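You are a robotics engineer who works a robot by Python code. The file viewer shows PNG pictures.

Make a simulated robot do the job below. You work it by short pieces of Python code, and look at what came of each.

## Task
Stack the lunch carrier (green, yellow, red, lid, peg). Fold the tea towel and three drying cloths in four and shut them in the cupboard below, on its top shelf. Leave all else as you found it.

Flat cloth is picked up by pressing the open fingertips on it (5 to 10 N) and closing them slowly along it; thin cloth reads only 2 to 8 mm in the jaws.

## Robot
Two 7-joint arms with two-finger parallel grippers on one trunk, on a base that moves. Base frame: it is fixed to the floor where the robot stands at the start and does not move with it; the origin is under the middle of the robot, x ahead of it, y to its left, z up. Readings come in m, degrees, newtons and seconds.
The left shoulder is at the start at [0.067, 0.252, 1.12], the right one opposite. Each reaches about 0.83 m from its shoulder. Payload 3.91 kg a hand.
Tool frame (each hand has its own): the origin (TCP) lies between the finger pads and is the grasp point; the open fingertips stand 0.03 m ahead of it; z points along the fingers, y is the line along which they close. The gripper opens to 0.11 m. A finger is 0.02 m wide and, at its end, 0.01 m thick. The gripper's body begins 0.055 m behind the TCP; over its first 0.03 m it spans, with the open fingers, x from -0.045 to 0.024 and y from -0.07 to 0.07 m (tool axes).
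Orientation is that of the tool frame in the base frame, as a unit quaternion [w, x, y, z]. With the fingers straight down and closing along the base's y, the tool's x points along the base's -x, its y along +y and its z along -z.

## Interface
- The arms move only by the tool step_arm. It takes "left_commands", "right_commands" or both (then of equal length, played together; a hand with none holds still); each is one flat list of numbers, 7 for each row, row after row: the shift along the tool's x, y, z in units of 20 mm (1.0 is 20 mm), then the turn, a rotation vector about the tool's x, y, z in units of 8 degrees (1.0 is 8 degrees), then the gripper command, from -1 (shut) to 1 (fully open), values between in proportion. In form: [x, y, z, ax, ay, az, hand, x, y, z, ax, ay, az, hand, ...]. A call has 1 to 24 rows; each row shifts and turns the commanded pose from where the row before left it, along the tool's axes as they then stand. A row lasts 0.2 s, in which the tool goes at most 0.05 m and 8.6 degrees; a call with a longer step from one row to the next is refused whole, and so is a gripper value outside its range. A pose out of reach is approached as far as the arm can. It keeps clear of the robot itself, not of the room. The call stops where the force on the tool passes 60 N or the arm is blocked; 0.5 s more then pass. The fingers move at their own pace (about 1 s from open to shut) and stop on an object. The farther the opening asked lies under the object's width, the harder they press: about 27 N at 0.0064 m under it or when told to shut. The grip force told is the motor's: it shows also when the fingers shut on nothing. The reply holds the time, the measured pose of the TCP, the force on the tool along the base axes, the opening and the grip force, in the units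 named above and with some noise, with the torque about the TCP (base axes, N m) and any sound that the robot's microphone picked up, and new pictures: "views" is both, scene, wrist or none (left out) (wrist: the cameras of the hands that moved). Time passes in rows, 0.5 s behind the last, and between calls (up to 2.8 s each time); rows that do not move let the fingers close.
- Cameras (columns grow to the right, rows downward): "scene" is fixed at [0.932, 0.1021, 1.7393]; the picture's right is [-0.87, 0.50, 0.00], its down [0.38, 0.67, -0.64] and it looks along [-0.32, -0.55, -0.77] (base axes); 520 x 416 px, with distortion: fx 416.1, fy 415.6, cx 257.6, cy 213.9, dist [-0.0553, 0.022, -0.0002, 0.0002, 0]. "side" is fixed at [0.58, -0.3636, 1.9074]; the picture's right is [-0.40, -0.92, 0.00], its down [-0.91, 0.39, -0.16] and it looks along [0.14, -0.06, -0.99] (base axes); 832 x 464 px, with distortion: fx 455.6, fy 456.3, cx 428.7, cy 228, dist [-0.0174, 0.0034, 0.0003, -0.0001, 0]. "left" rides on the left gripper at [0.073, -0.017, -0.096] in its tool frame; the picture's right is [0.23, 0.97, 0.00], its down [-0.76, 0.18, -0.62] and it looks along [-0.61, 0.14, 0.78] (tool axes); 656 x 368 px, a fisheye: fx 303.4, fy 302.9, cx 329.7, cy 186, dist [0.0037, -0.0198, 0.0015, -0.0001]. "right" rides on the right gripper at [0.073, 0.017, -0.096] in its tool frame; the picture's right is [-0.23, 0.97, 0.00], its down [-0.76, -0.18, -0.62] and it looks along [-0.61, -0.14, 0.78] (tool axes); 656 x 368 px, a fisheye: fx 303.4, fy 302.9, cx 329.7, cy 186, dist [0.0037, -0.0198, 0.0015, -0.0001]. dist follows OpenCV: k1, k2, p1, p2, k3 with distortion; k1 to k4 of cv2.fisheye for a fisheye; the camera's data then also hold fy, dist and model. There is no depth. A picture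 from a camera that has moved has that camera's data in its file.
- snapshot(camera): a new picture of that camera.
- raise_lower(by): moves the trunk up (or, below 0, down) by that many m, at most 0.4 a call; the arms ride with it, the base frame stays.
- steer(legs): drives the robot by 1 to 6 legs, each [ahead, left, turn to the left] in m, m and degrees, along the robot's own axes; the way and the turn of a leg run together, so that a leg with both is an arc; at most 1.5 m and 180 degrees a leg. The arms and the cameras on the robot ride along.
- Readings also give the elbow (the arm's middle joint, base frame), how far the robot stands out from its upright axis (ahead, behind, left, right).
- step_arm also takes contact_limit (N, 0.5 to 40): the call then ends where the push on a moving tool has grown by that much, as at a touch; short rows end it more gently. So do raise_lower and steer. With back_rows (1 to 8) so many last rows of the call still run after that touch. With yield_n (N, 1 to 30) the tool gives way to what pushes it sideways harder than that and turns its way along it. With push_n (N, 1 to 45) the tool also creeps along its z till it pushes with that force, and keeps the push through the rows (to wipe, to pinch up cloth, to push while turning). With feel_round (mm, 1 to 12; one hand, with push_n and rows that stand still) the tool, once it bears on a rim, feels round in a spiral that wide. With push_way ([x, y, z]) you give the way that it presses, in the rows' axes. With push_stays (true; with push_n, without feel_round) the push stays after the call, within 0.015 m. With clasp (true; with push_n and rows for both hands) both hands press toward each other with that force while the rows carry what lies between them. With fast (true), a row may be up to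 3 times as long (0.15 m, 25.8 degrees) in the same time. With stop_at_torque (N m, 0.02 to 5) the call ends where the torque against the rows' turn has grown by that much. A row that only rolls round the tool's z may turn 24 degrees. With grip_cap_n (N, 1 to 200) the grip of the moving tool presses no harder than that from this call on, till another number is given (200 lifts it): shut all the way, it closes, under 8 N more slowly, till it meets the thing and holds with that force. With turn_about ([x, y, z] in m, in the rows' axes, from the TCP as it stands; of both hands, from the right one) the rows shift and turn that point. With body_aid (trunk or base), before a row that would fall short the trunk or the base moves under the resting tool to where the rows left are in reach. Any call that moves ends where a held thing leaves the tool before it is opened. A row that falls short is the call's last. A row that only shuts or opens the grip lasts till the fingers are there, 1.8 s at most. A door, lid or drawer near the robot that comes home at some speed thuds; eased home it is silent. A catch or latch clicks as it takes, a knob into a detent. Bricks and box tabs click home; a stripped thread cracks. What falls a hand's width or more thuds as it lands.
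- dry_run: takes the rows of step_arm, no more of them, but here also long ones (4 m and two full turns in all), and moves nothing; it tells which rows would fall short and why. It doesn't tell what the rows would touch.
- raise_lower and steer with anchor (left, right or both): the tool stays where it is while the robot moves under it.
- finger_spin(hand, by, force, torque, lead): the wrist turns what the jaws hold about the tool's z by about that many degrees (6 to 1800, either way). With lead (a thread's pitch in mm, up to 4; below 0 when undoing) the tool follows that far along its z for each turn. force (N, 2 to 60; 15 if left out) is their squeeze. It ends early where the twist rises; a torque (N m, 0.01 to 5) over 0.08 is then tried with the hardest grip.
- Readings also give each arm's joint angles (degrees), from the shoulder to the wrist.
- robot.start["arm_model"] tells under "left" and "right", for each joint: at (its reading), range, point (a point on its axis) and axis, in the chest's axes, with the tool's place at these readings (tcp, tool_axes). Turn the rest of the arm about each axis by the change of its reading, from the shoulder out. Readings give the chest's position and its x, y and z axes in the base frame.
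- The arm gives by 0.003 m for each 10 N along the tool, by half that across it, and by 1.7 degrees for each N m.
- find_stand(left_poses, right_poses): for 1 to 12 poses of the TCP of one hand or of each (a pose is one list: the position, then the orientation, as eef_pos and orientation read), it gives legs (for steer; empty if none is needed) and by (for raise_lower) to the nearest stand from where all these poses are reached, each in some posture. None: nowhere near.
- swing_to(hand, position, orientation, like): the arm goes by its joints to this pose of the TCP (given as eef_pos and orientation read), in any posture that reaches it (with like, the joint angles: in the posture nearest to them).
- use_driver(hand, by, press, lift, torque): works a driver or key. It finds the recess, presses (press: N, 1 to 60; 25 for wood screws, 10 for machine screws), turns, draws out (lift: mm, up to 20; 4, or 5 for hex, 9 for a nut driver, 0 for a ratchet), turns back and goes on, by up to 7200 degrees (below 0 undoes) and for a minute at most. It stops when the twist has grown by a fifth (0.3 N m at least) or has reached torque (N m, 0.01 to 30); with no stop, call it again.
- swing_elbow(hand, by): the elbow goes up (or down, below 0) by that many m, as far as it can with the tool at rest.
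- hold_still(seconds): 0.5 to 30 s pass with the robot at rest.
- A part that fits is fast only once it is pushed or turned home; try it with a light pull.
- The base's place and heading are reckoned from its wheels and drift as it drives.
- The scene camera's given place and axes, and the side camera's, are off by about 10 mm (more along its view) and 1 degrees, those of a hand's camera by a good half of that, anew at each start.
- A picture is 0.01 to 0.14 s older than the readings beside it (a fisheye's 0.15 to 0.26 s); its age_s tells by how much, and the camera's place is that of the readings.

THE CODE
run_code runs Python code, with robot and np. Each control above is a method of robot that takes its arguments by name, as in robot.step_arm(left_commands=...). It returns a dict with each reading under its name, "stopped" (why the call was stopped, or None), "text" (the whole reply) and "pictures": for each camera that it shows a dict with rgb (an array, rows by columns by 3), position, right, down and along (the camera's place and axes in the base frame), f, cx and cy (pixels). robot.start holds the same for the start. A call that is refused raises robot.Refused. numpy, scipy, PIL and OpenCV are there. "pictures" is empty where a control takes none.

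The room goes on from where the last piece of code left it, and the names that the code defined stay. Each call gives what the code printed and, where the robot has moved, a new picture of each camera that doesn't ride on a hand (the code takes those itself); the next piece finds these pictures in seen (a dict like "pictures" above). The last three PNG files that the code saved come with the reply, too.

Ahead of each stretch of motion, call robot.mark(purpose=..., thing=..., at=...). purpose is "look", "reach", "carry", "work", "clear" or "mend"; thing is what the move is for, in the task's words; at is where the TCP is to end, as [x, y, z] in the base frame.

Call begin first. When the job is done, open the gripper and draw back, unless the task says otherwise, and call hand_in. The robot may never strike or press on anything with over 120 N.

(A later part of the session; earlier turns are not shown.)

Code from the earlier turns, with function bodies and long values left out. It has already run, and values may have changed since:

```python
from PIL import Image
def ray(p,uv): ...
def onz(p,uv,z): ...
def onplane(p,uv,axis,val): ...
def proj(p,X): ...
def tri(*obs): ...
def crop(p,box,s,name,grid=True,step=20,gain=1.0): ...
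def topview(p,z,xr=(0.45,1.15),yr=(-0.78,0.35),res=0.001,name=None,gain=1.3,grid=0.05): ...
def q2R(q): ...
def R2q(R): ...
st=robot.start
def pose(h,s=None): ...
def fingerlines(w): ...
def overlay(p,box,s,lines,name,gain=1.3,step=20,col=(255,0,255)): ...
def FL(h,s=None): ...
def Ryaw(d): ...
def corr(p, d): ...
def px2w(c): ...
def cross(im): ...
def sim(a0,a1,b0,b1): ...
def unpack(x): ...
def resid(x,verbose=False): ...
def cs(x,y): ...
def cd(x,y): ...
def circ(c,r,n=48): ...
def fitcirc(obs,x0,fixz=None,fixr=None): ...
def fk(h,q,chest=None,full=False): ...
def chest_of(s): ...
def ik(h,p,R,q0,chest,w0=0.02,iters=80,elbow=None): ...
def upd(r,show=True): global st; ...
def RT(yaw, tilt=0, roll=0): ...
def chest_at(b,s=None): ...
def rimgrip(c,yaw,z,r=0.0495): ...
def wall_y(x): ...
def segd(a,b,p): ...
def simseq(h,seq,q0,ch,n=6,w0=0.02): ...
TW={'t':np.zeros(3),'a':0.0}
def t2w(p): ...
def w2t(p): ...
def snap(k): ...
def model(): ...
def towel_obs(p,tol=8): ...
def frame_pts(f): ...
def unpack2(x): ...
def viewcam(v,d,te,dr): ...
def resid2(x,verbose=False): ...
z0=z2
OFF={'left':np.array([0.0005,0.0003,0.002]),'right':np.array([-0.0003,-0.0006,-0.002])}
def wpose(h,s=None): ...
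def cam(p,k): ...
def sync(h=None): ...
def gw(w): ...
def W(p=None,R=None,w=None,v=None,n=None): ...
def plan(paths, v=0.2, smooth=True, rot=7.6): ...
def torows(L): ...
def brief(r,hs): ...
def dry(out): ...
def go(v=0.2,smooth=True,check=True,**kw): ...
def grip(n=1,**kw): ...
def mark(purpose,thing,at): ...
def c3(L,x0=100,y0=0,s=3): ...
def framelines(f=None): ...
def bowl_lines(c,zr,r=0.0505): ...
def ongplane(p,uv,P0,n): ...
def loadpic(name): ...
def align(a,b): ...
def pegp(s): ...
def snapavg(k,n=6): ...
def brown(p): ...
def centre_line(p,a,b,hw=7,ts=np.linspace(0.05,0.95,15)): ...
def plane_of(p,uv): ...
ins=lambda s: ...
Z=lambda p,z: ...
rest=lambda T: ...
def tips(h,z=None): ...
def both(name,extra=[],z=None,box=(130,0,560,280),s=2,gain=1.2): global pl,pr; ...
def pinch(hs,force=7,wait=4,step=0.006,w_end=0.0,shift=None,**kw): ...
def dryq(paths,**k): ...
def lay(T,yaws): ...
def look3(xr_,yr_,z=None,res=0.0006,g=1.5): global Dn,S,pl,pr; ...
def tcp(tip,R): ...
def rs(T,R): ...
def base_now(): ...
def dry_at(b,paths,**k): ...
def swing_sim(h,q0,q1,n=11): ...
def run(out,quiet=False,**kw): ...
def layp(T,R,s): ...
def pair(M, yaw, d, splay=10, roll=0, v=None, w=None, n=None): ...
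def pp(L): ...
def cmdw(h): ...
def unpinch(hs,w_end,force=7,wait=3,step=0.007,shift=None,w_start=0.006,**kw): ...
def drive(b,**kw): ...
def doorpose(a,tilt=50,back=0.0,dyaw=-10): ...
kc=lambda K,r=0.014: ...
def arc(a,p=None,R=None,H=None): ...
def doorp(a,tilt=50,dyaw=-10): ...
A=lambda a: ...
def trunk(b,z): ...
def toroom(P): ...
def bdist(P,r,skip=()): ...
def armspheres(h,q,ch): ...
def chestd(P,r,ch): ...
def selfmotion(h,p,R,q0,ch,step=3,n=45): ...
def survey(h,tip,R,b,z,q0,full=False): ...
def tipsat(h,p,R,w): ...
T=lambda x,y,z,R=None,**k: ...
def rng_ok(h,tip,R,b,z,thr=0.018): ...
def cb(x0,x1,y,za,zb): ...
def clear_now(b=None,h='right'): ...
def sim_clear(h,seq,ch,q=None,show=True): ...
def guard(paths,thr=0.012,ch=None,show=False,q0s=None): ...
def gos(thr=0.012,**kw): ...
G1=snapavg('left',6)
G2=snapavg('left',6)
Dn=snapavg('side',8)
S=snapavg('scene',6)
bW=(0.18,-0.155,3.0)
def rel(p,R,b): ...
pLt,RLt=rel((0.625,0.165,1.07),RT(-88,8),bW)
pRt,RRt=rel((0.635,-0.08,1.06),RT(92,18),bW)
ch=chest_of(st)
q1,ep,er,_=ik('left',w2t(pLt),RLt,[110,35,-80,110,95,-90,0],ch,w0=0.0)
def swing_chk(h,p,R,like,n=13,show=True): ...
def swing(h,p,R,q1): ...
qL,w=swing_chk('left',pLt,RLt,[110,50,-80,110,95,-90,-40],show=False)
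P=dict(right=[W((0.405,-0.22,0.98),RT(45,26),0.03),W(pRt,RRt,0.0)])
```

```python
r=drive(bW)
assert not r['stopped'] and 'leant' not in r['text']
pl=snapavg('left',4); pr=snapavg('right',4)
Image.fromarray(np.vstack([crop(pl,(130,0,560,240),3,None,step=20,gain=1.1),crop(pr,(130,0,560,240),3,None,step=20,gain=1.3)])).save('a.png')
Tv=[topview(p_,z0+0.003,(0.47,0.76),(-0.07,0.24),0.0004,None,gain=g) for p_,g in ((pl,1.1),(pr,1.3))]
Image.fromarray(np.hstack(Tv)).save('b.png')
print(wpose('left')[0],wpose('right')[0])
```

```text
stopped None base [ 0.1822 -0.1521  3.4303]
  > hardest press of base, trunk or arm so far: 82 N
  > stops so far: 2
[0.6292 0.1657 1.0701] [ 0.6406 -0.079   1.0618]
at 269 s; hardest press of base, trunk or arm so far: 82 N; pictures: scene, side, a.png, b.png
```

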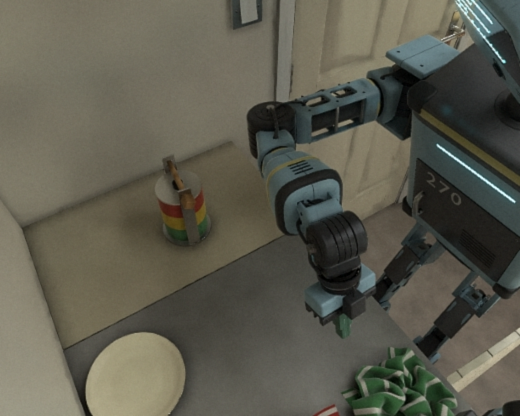

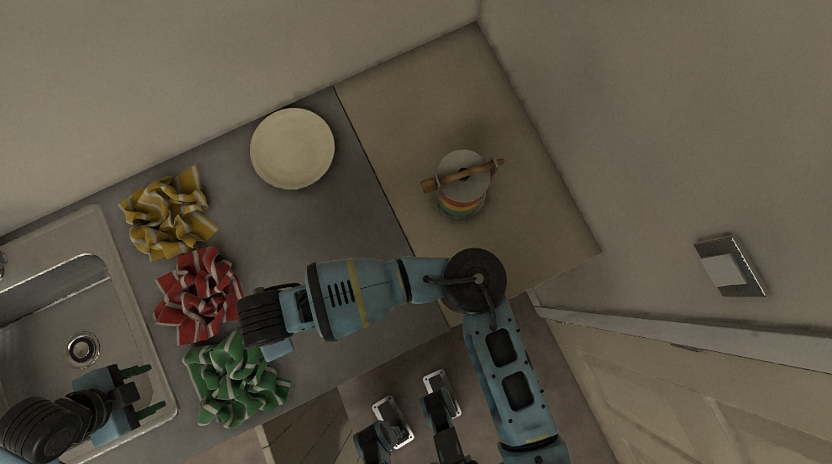

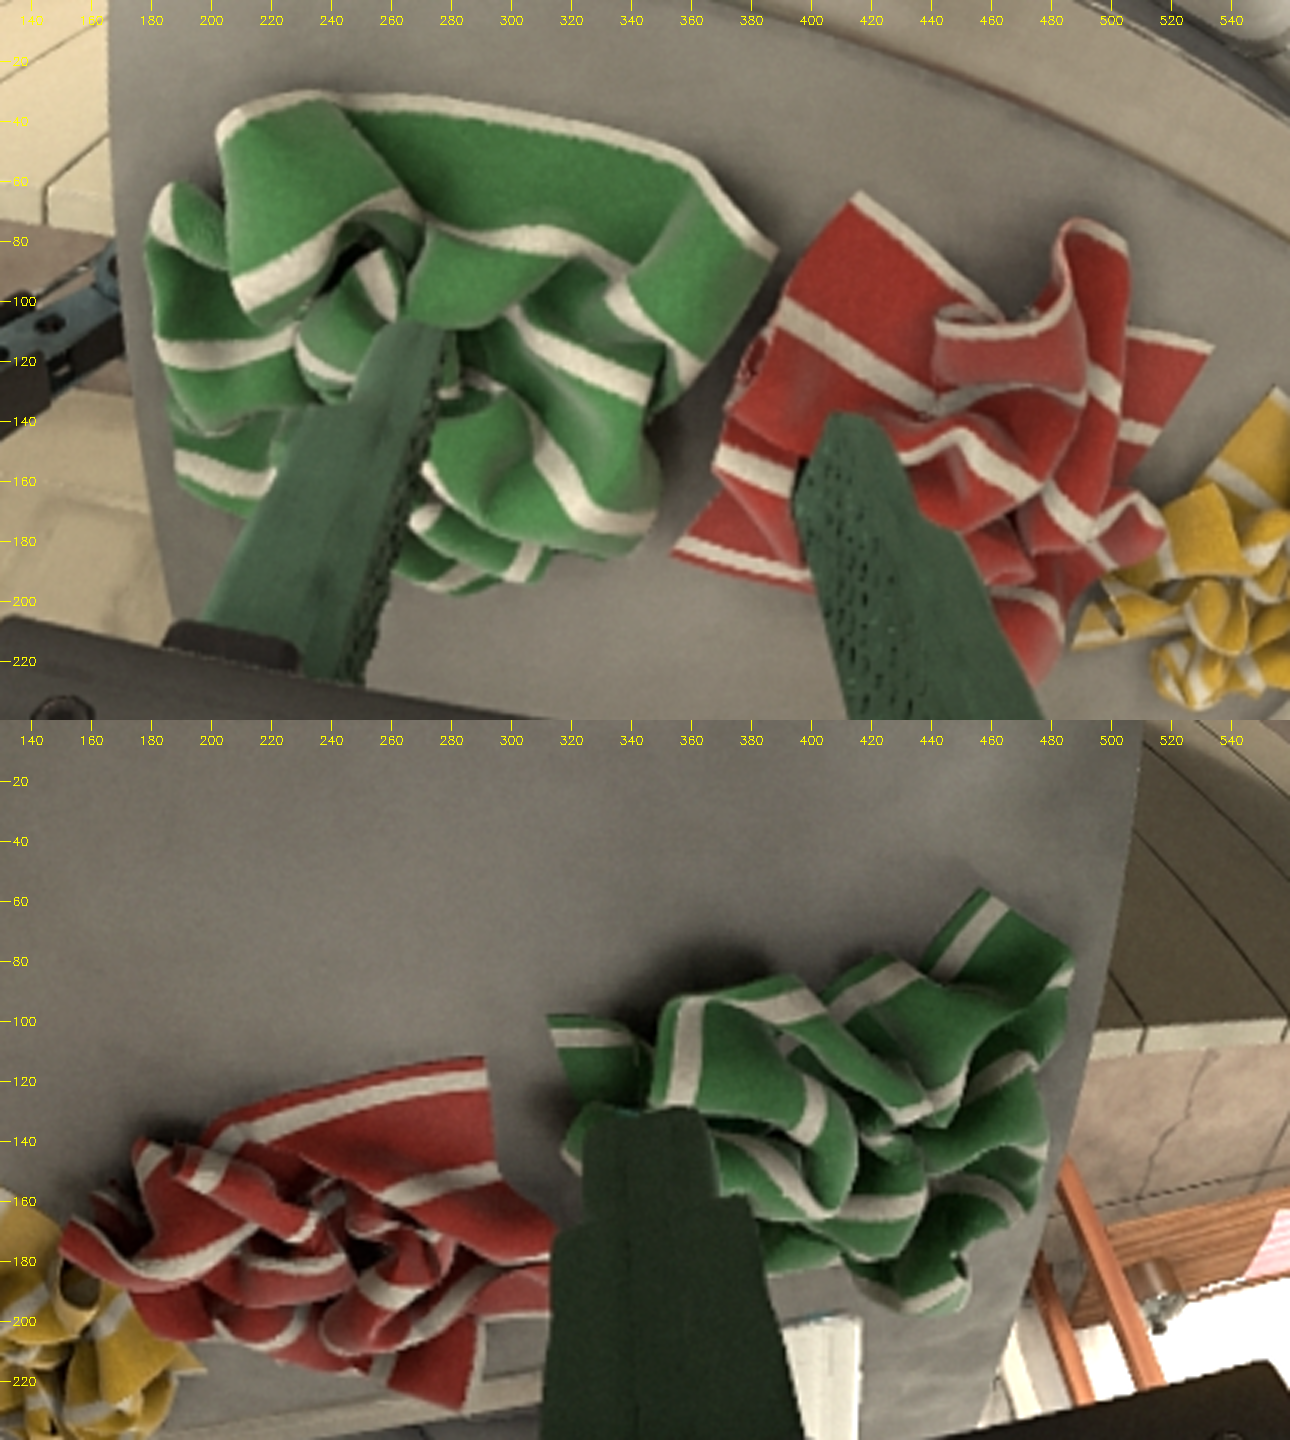

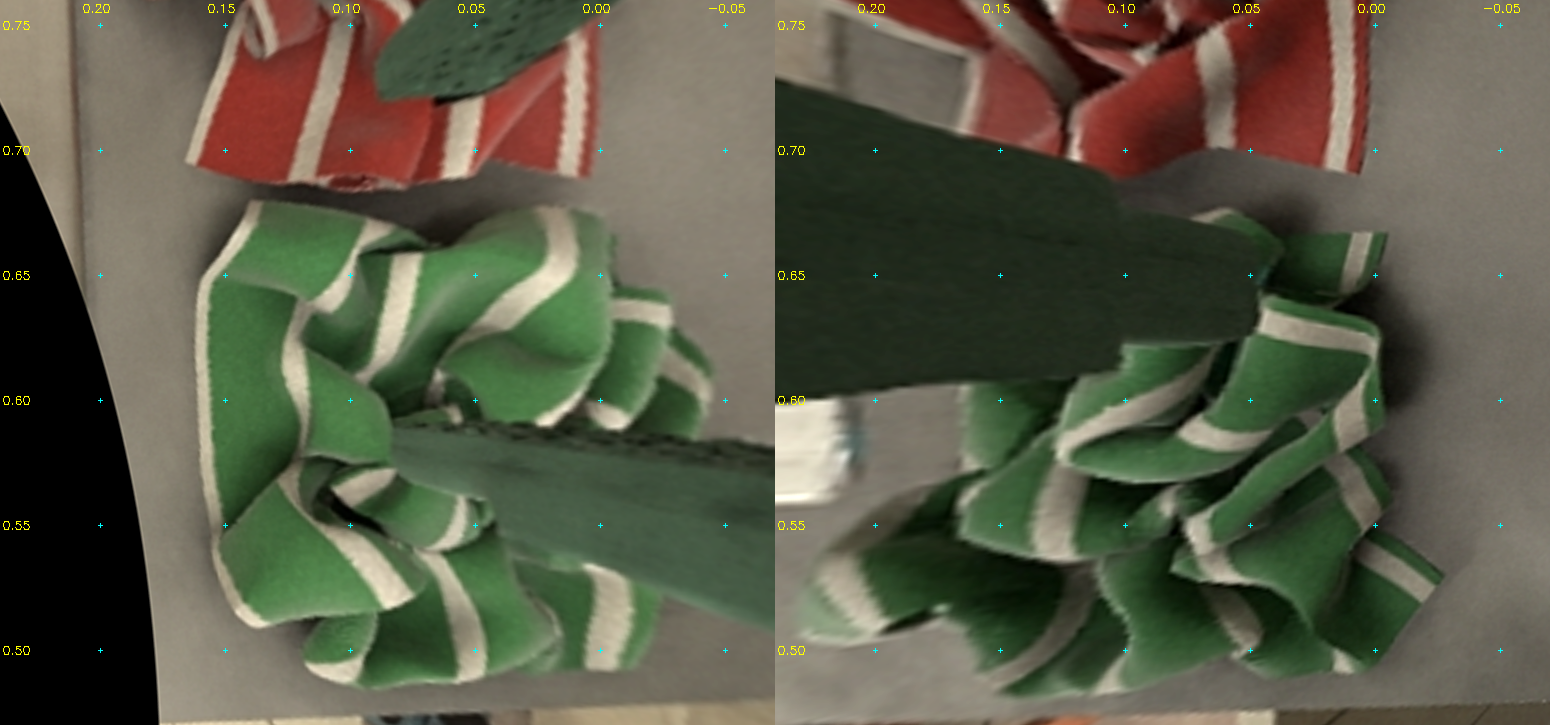

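```python
TW['t']=TW['t']+np.array([0.002,-0.005,0])
RL=RT(-89,8); RR=RT(91,12)
Lp=[W(tcp((0.624,0.146,0.985),RL),RL,0.05),W(tcp((0.626,0.144,0.936),RL),v=0.08),W(tcp((0.634,0.144,0.915),RL),v=0.05)]
Rp=[W(tcp((0.659,-0.008,0.985),RR),RR,0.0),W(tcp((0.658,0.004,0.936),RR),v=0.08),W(tcp((0.657,0.006,0.915),RR),v=0.05)]
mark('reach','green drying cloth',Lp[-1]['p'])
gos(left=Lp,right=Rp,thr=0.01)
both('a.png',box=(200,30,500,230),s=3)
mark('work','green drying cloth',Lp[-1]['p'])
r=pinch(['left','right'],force=7,wait=4,step=0.006)
both('b.png',box=(200,30,500,230),s=3)
```

```text
clearance 0.079 right2counter13
left pos [0.6342 0.148  0.9445] z [ 0.01 -0.14 -0.99] y [1.   0.02 0.  ] w 0.0505 gf 0.0 F [0.1, -0.7, 0.1] T [0.09, 0.0, 0.02] q [ 92  57 -82 106  85 -81 -44] elbow [0.393, 0.3791, 1.152]
right pos [0.6576 0.0001 0.9449] z [-0.    0.21 -0.98] y [-1.   -0.02  0.  ] w 0.0 gf 21.2 F [-0.7, 0.2, 1.8] T [-0.04, -0.04, -0.01] q [ 99  -4 -90  70  84 -75 -14] elbow [0.562, -0.3239, 1.1519]
  > left joints allow a turn about the tool's z of: [120.0, -210.0]
  > right joints allow a turn about the tool's z of: [190.0, -150.0]
  > hardest press of base, trunk or arm so far: 82 N
  > stops so far: 2
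left pos [0.6346 0.1467 0.9416] z [ 0.   -0.13 -0.99] y [ 1.    0.02 -0.  ] w 0.0048 gf 3.4 F [-0.9, 0.6, 8.2] T [0.07, 0.09, 0.01] q [ 92  56 -81 106  85 -81 -44] elbow [0.3952, 0.3772, 1.1491]
right pos [0.6573 0.0001 0.9447] z [-0.    0.21 -0.98] y [-1.   -0.02 -0.  ] w 0.0 gf 20.9 F [0.7, 0.1, 6.9] T [-0.05, -0.07, 0.0] q [ 99  -4 -90  70  84 -75 -14] elbow [0.5621, -0.324, 1.1509]
  > left_mean force: [-0.57, -0.02, 6.79]
  > right_mean force: [0.56, 0.01, 6.96]
  > left joints allow a turn about the tool's z of: [120.0, -210.0]
  > right joints allow a turn about the tool's z of: [190.0, -150.0]
  > hardest press of base, trunk or arm so far: 82 N
  > stops so far: 2
at 281 s; hardest press of base, trunk or arm so far: 82 N; pictures: scene, side, a.png, b.png
```

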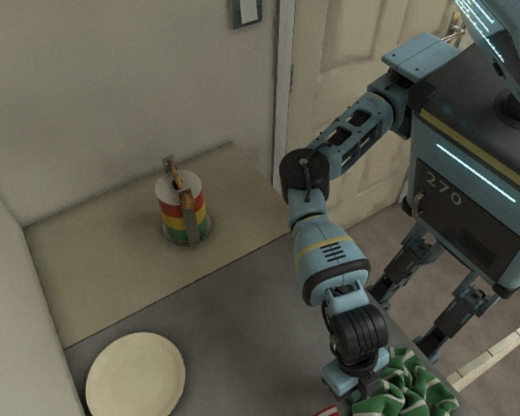

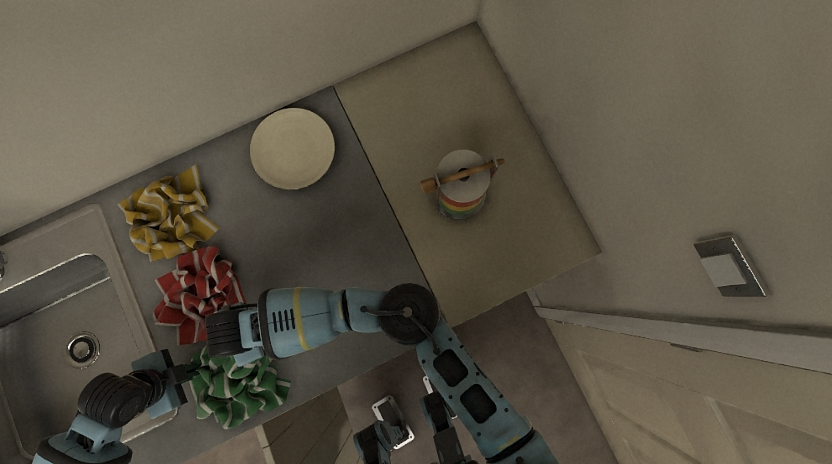

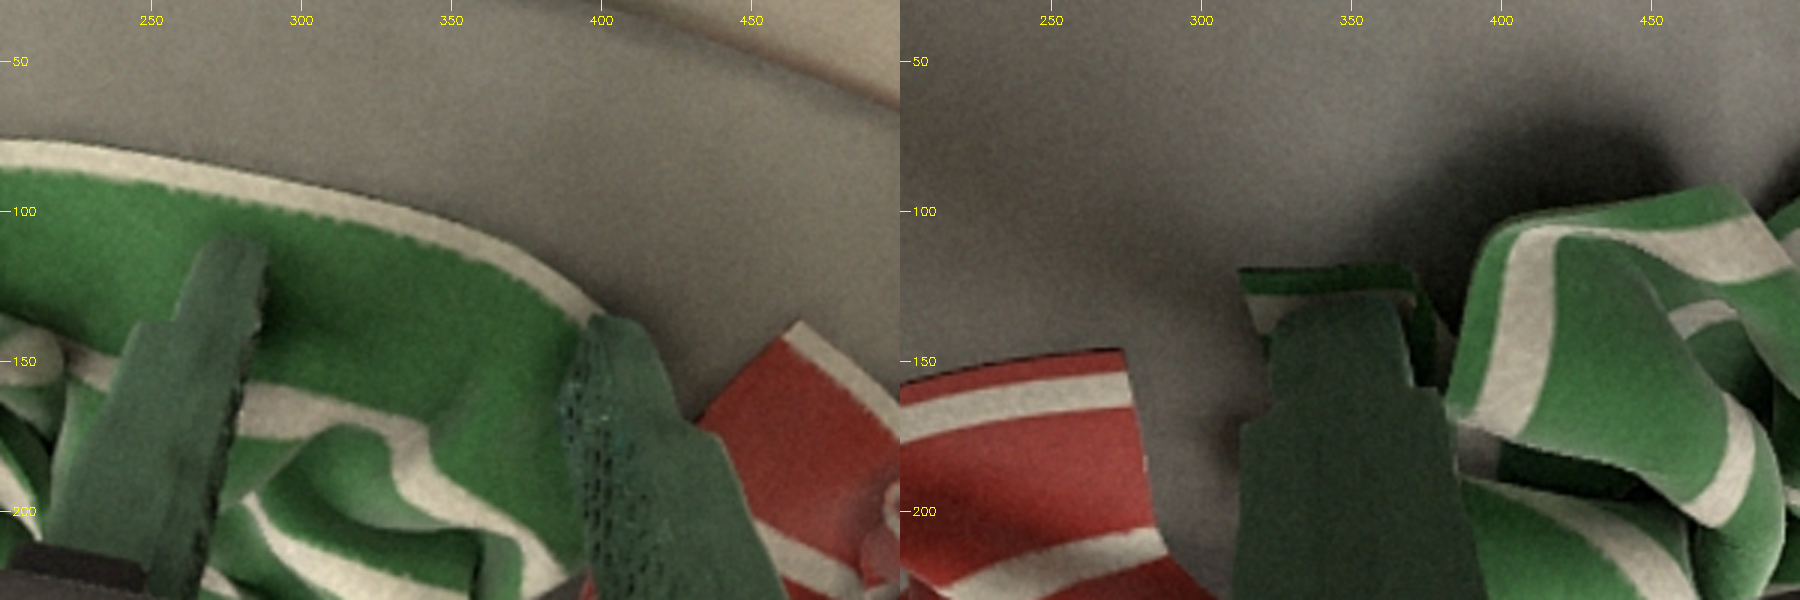

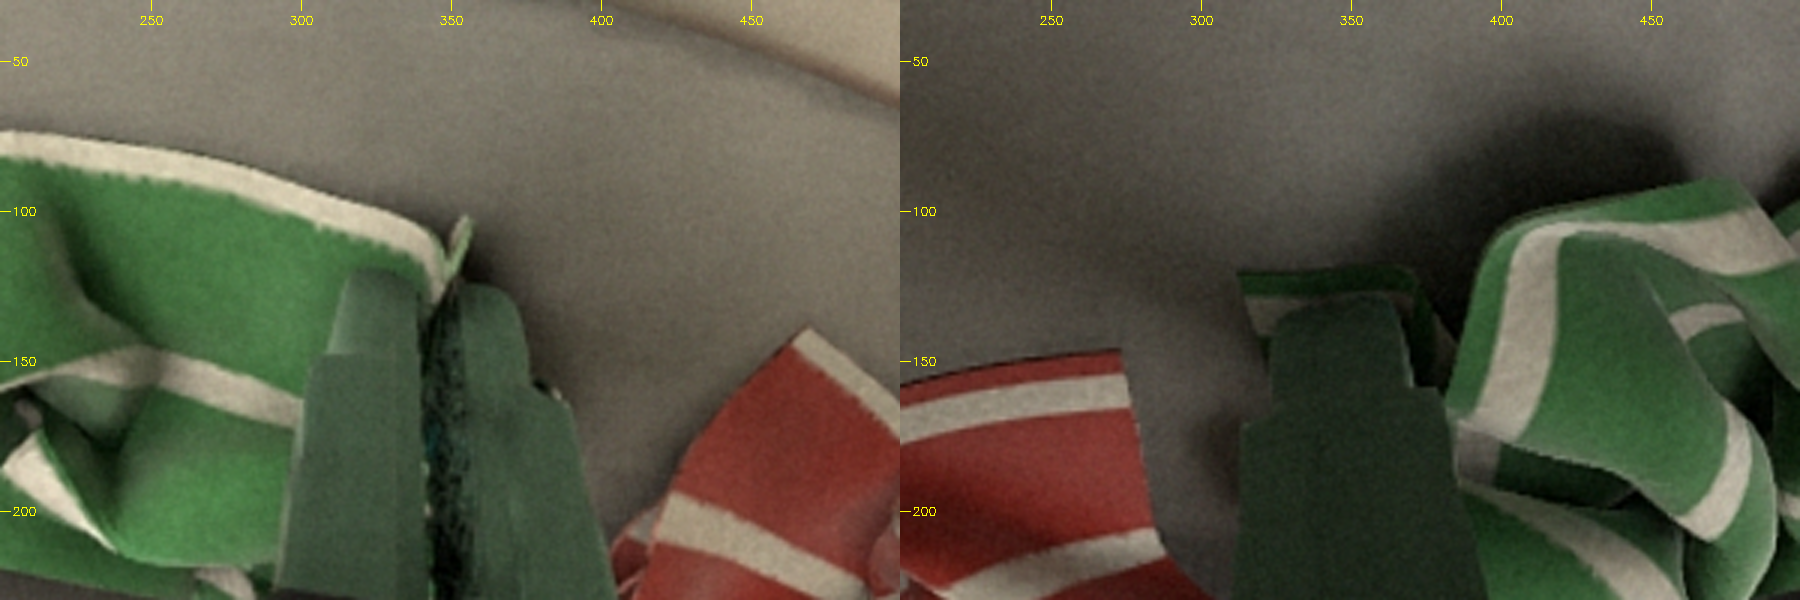

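```python
p,R=cmdw('right')
mark('work','green drying cloth',p+[0.04,-0.115,0])
r=go(right=[W(p+[0.03,-0.05,0],v=0.07),W(p+[0.04,-0.115,0],v=0.07)],push_n=5,smooth=False)
look3((0.45,0.8),(-0.2,0.22),z=z0+0.003,res=0.0006)
```

```text
right pos [ 0.6975 -0.1127  0.9448] z [-0.    0.22 -0.98] y [-1.   -0.02 -0.  ] w 0.0 gf 21.4 F [-0.1, 2.8, 10.4] T [0.05, -0.05, -0.01] q [ 98  13 -88  80  84 -76 -21] elbow [0.5681, -0.4249, 1.146]
  > right joints allow a turn about the tool's z of: [190.0, -150.0]
  > hardest press of base, trunk or arm so far: 82 N
  > stops so far: 2
at 283 s; hardest press of base, trunk or arm so far: 82 N; pictures: scene, side, a.png, b.png
```

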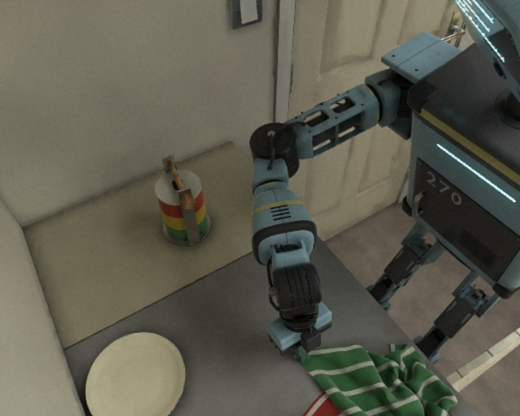

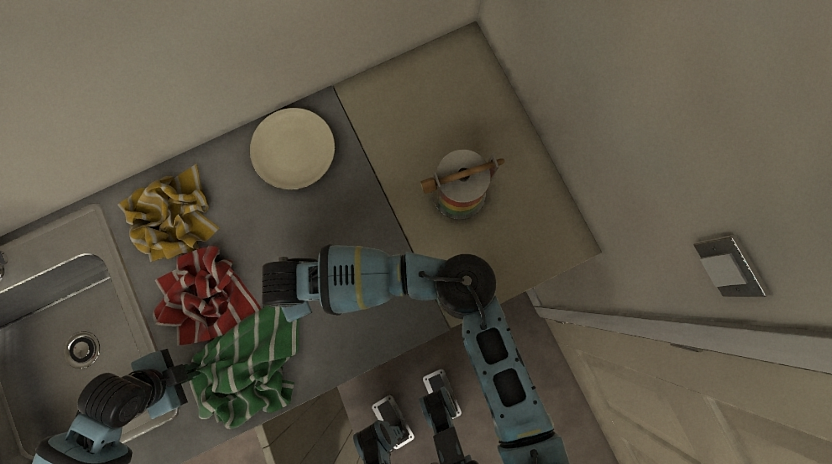

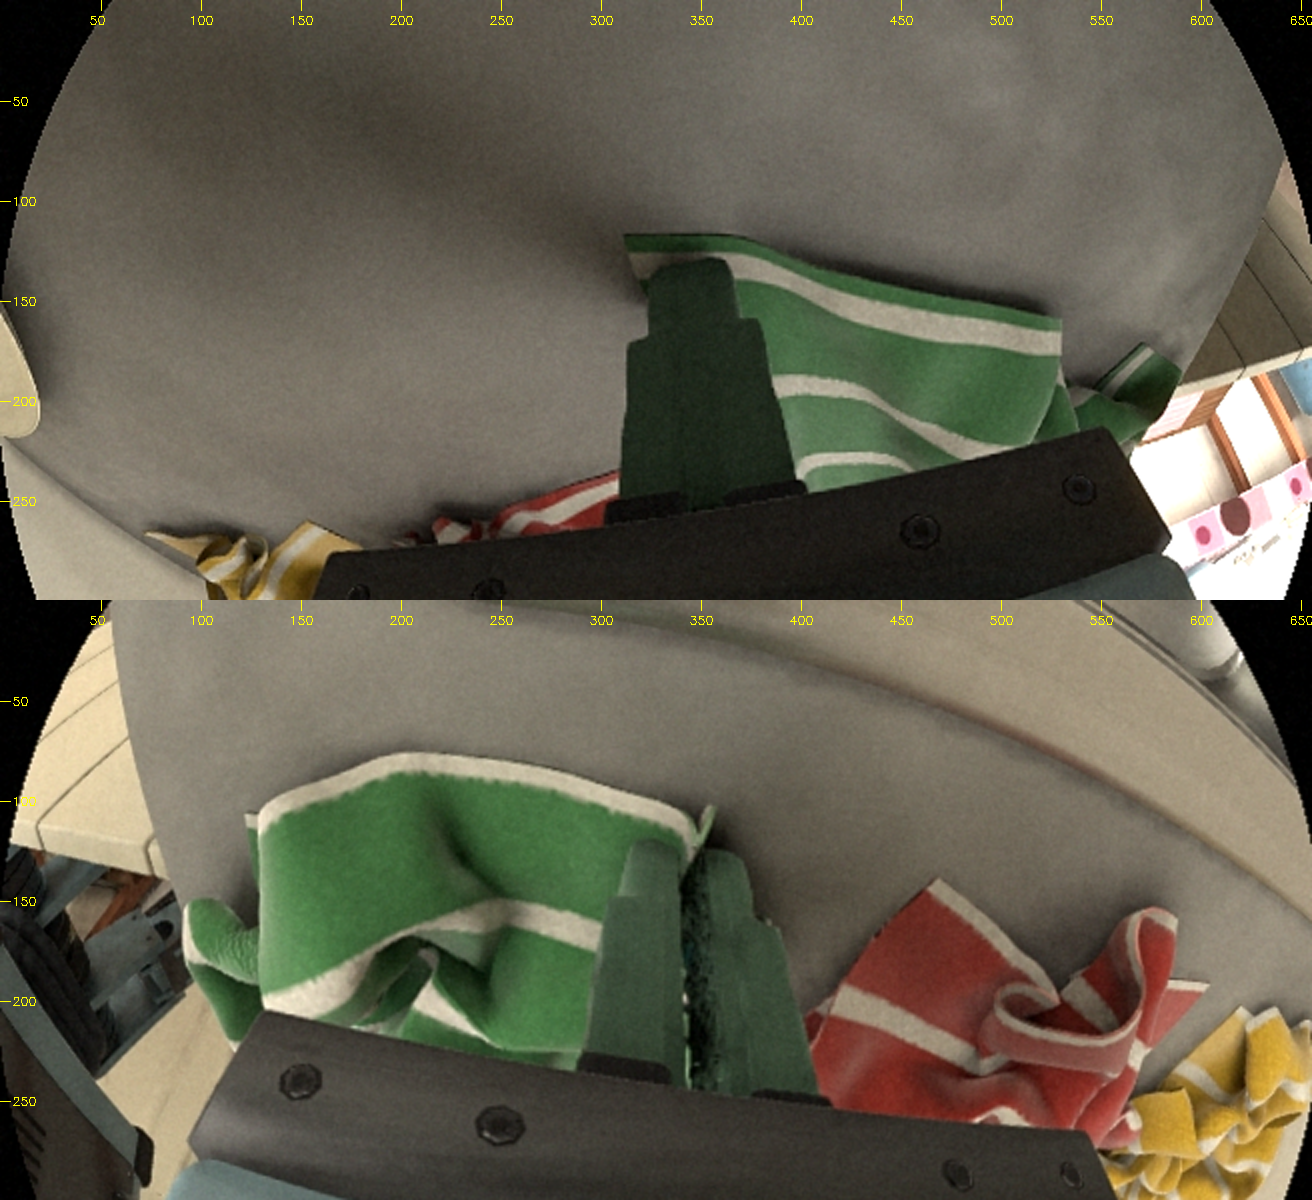

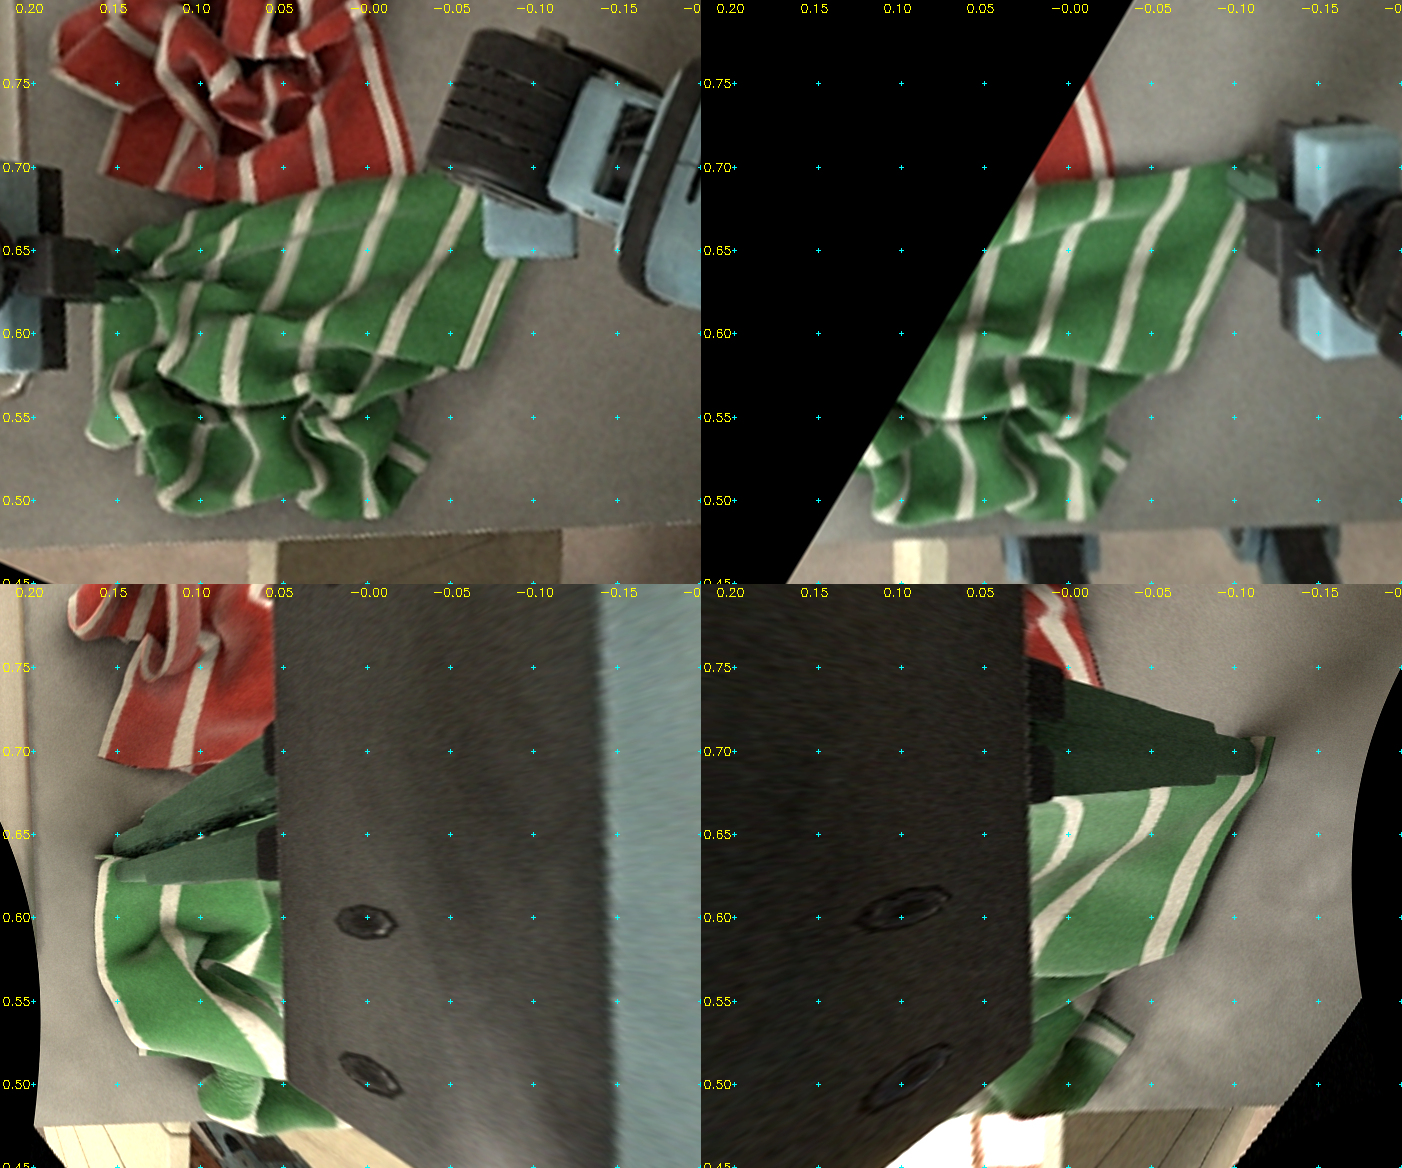

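```python
sync('right'); RR=RT(73,8); p,R=wpose('right')
mark('reach','green drying cloth',tcp((0.679,-0.098,0.912),RR))
gos(right=[W(p+[0,0,0.016],v=0.08),W(tcp((0.68,-0.099,0.936),RR),RR,0.05,n=3),W(tcp((0.68,-0.098,0.9145),RR),v=0.06)],smooth=False)
p1=snap('right')
r=pinch(['right'],force=7,wait=3,step=0.006)
p2=snap('right')
Image.fromarray(np.hstack([crop(x,(200,30,500,230),3,None,gain=1.3) for x in(p1,p2)])).save('a.png')
```

```text
clearance 0.066 right0carrier4
right pos [ 0.6782 -0.1038  0.943 ] z [ 0.04  0.12 -0.99] y [-0.95  0.3  -0.  ] w 0.0498 gf 0.0 F [-0.8, -2.6, 9.6] T [-0.1, -0.01, 0.0] q [ 98  10 -89  83  80 -81   4] elbow [0.569, -0.4102, 1.1479]
  > right joints allow a turn about the tool's z of: [170.0, -170.0]
  > hardest press of base, trunk or arm so far: 82 N
  > stops so far: 2
right pos [ 0.678  -0.1033  0.9431] z [ 0.04  0.12 -0.99] y [-0.96  0.3  -0.  ] w 0.002 gf 26.5 F [0.6, -0.9, 6.0] T [0.0, -0.06, 0.01] q [ 98  10 -89  84  79 -81   4] elbow [0.5689, -0.409, 1.1479]
  > left_mean force: [-0.18, 0.21, 7.79]
  > right_mean force: [-0.55, -1.26, 6.98]
  > right joints allow a turn about the tool's z of: [170.0, -170.0]
  > hardest press of base, trunk or arm so far: 82 N
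  > stops so far: 2
at 289 s; hardest press of base, trunk or arm so far: 82 N; pictures: scene, side, a.png
```

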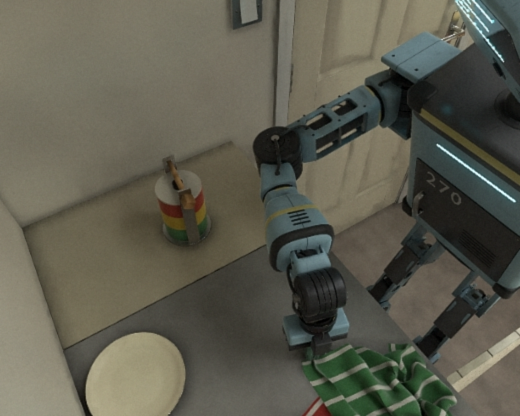

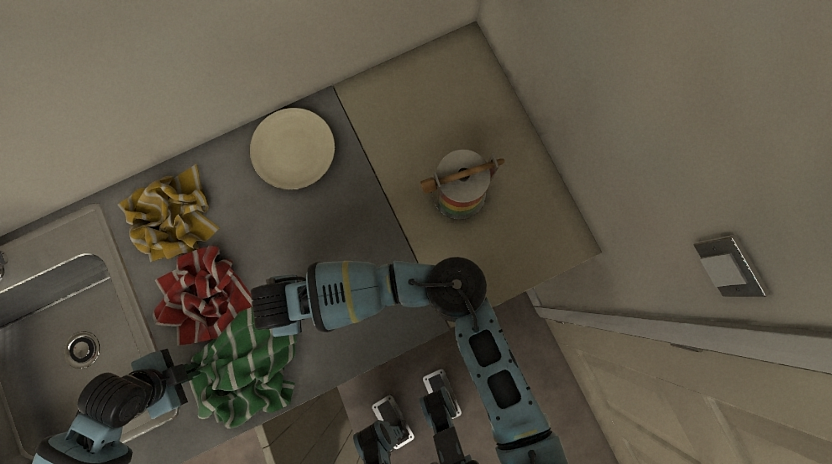

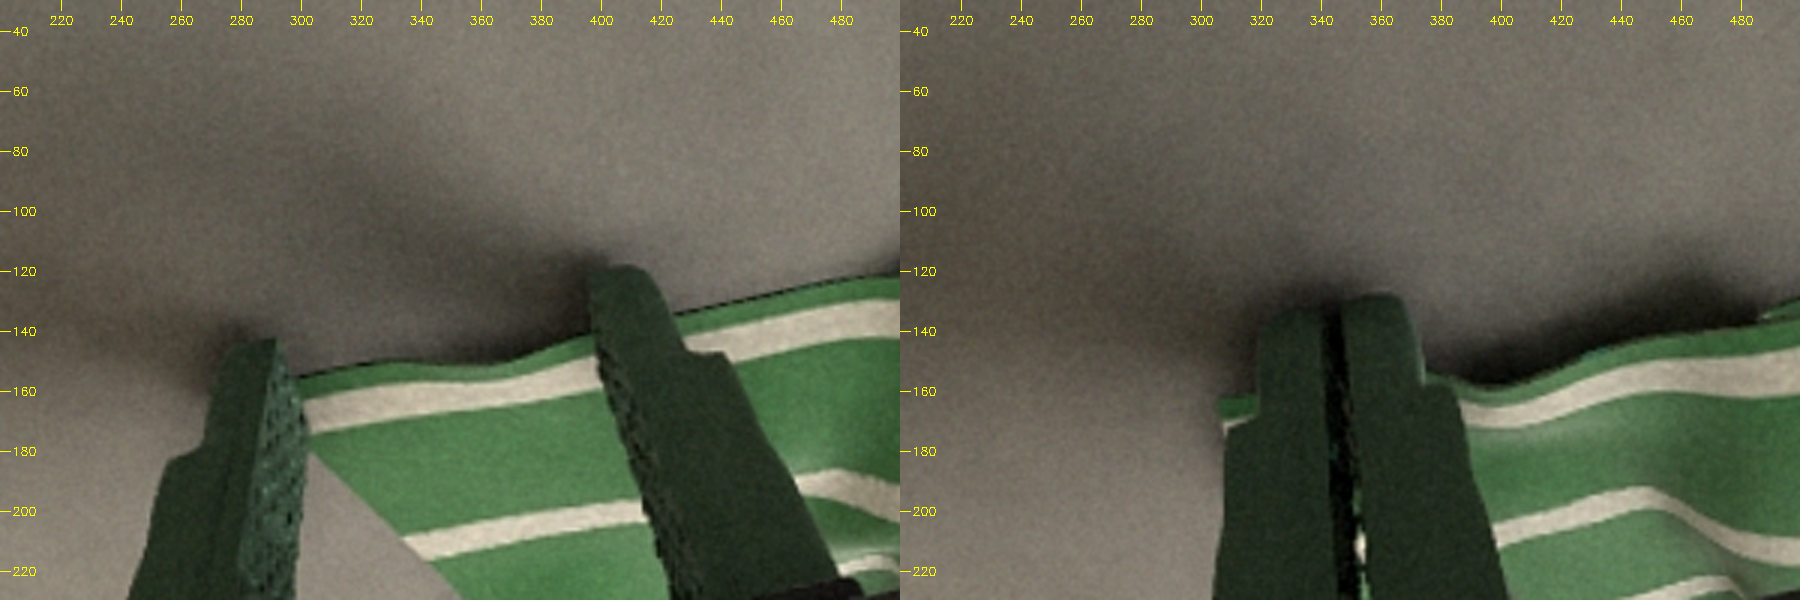

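```python
mark('mend','green drying cloth',tcp((0.675,-0.085,0.912),RR))
sync('right'); p,R=wpose('right')
go(right=[W(p+[0,0,0.001],w=0.03,n=2),W(p+[0.0,0.01,0.022],w=0.05,n=2)],smooth=False)
pr=snapavg('right',3)
a=crop(pr,(200,30,500,230),3,None,gain=1.3); b=topview(pr,z0+0.002,(0.58,0.76),(-0.16,0.02),0.0003,None,gain=1.3,grid=0.02)
Image.fromarray(np.hstack([a,b[:600]])).save('a.png')
```

```text
right pos [ 0.6792 -0.0927  0.9618] z [ 0.04  0.12 -0.99] y [-0.96  0.29  0.  ] w 0.0501 gf 0.0 F [-0.3, -0.2, -0.3] T [0.03, -0.03, 0.0] q [100   9 -87  82  81 -83   3] elbow [0.5709, -0.3988, 1.1561]
  > right joints allow a turn about the tool's z of: [170.0, -170.0]
  > hardest press of base, trunk or arm so far: 82 N
  > stops so far: 2
at 292 s; hardest press of base, trunk or arm so far: 82 N; pictures: scene, side, a.png
```

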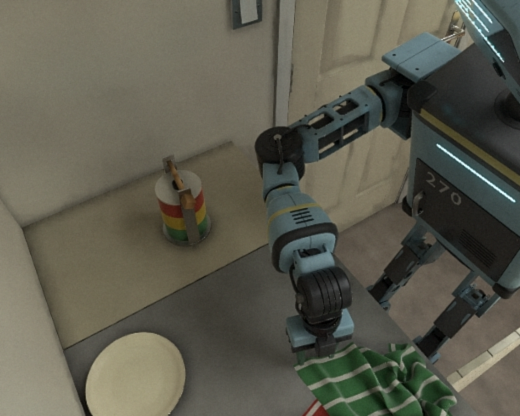

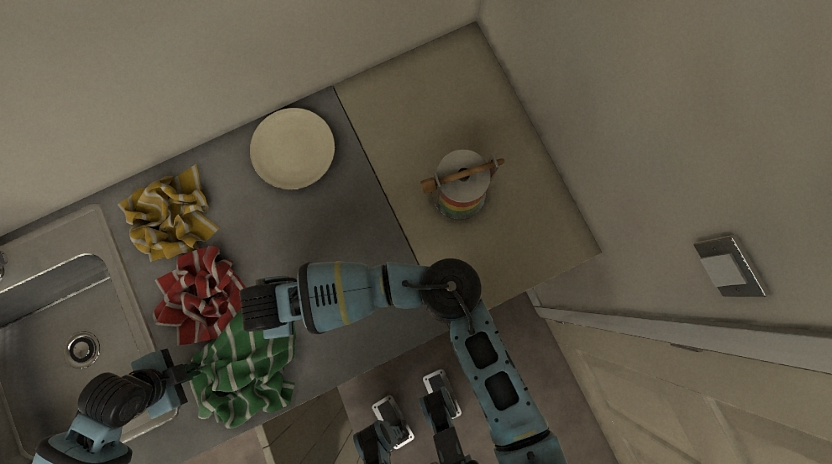

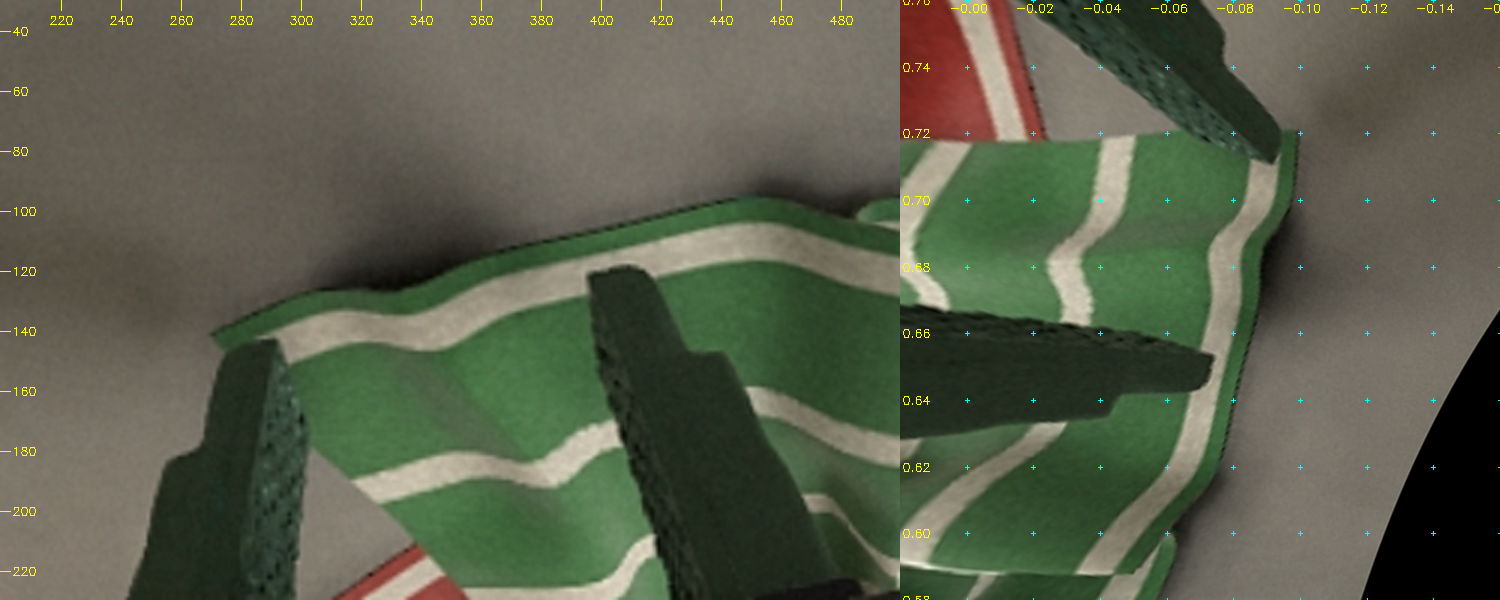

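```python
RR=RT(82,7)
gos(right=[W(tcp((0.6885,-0.075,0.926),RR),RR,v=0.06),W(tcp((0.6885,-0.075,0.916),RR),v=0.05)],smooth=False)
p1=snap('right')
r=pinch(['right'],force=7,wait=3,step=0.006)
p2=snap('right')
Image.fromarray(np.hstack([crop(x,(200,30,500,230),3,None,gain=1.3) for x in(p1,p2)])).save('a.png')
```

```text
clearance 0.078 right0carrier4
right pos [ 0.6888 -0.0778  0.9443] z [ 0.01  0.12 -0.99] y [-0.99  0.13  0.  ] w 0.0501 gf 0.0 F [-0.6, -1.2, 4.8] T [-0.05, -0.12, -0.01] q [ 98   5 -88  75  81 -82  -9] elbow [0.5692, -0.377, 1.1477]
  > right joints allow a turn about the tool's z of: [180.0, -160.0]
  > hardest press of base, trunk or arm so far: 82 N
  > stops so far: 2
right pos [ 0.6891 -0.0779  0.9443] z [ 0.01  0.13 -0.99] y [-0.99  0.13  0.  ] w 0.0049 gf 5.2 F [1.3, 0.9, 7.3] T [0.02, -0.04, 0.02] q [ 98   5 -88  75  81 -82 -10] elbow [0.569, -0.3781, 1.1468]
  > left_mean force: [0.07, -0.09, 7.87]
  > right_mean force: [0.78, 0.41, 7.15]
  > right joints allow a turn about the tool's z of: [210.0, -160.0]
  > hardest press of base, trunk or arm so far: 82 N
  > stops so far: 2
at 302 s; hardest press of base, trunk or arm so far: 82 N; pictures: scene, side, a.png
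```

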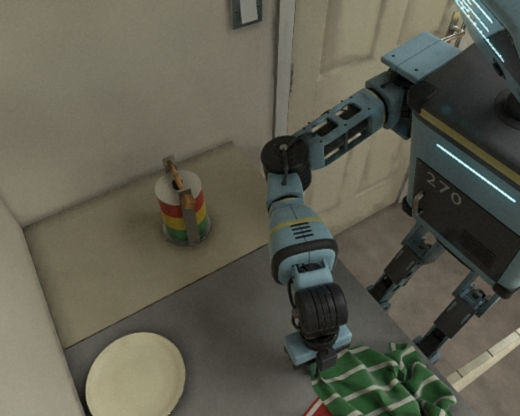

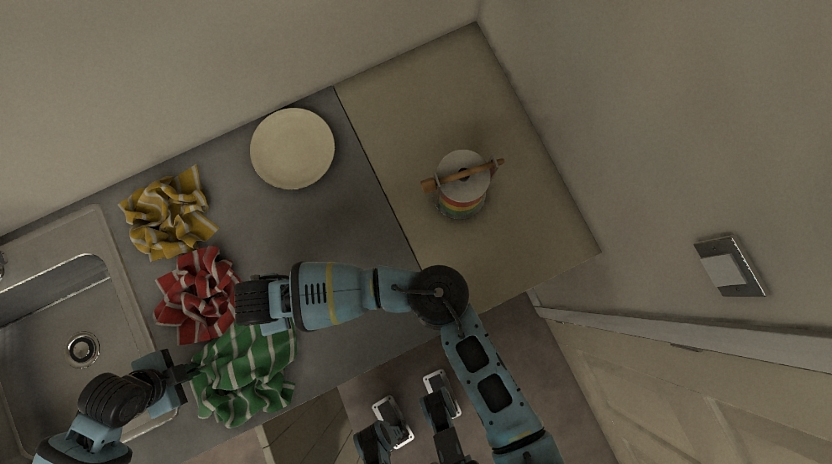

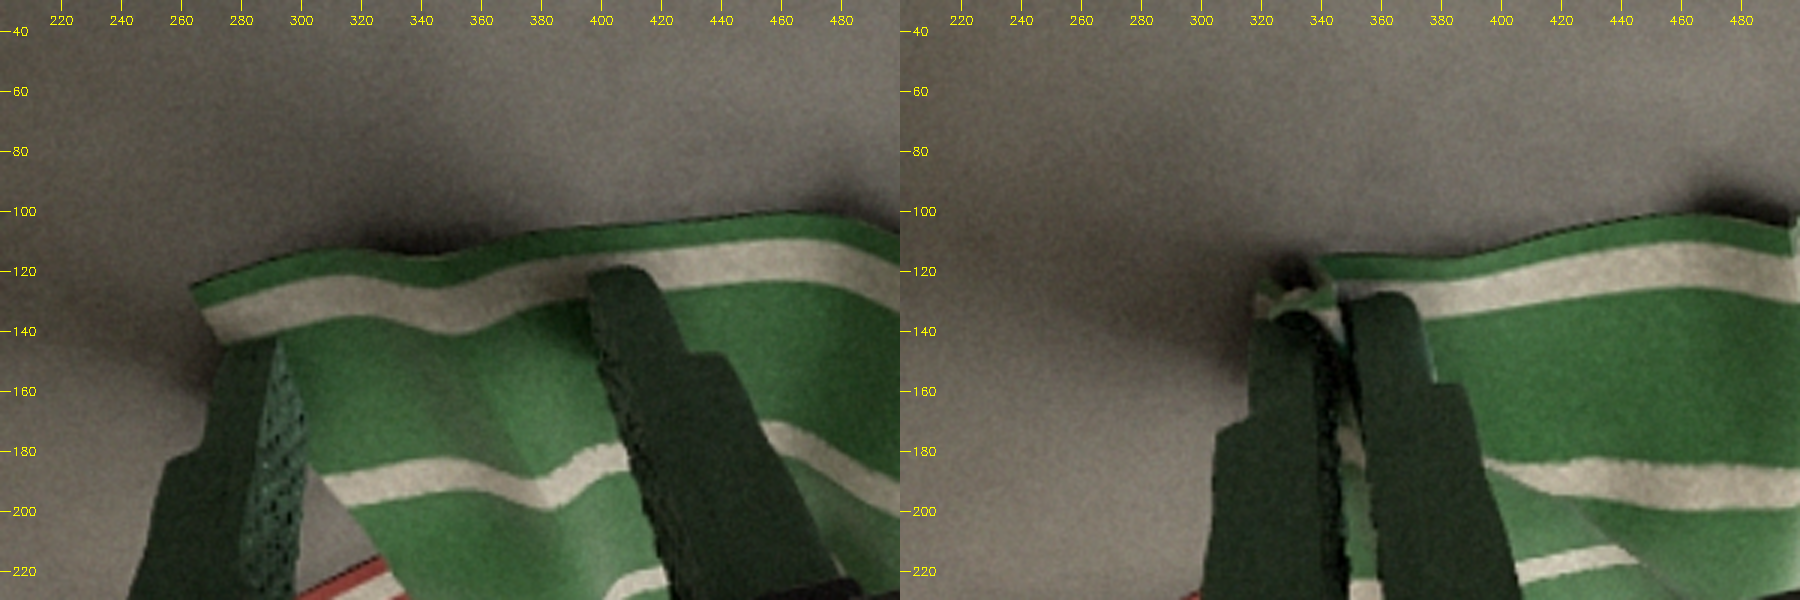

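```python
sync()
pl_,Rl_=wpose('left'); pr_,Rr_=wpose('right')
a1,b1=pair((0.655,0.0,1.06),-84,0.24,splay=6); a2,b2=pair((0.665,-0.135,1.215),-88,0.25,splay=5)
P=dict(left=[W(pl_+[0,0,0.03],v=0.08),a1,a2],right=[W(pr_+[0,-0.003,0.03],v=0.08),b1,b2])
mark('work','green drying cloth',b2['p'])
gos(v=0.18,**P)
look3((0.45,0.85),(-0.35,0.1),res=0.0008)
```

```text
clearance 1.010 right0tleg14
left pos [ 0.66   -0.0081  1.2423] z [-0.  -0.1 -1. ] y [ 1.    0.03 -0.  ] w 0.0034 gf 27.0 F [0.6, -8.6, -0.7] T [-0.17, 0.01, 0.01] q [ 130   28  -82   87  112 -104  -28] elbow [0.4868, 0.2519, 1.3232]
right pos [ 0.6686 -0.2581  1.244 ] z [-0.01  0.09 -1.  ] y [-1.   -0.04  0.  ] w 0.0027 gf 26.5 F [-0.7, 8.2, -0.1] T [0.24, -0.03, -0.02] q [ 131   30  -82   88  112 -104  -25] elbow [0.5289, -0.5188, 1.3241]
  > left joints allow a turn about the tool's z of: [140.0, -230.0]
  > right joints allow a turn about the tool's z of: [220.0, -150.0]
  > hardest press of base, trunk or arm so far: 82 N
  > stops so far: 2
at 305 s; hardest press of base, trunk or arm so far: 82 N; pictures: scene, side, a.png, b.png
```

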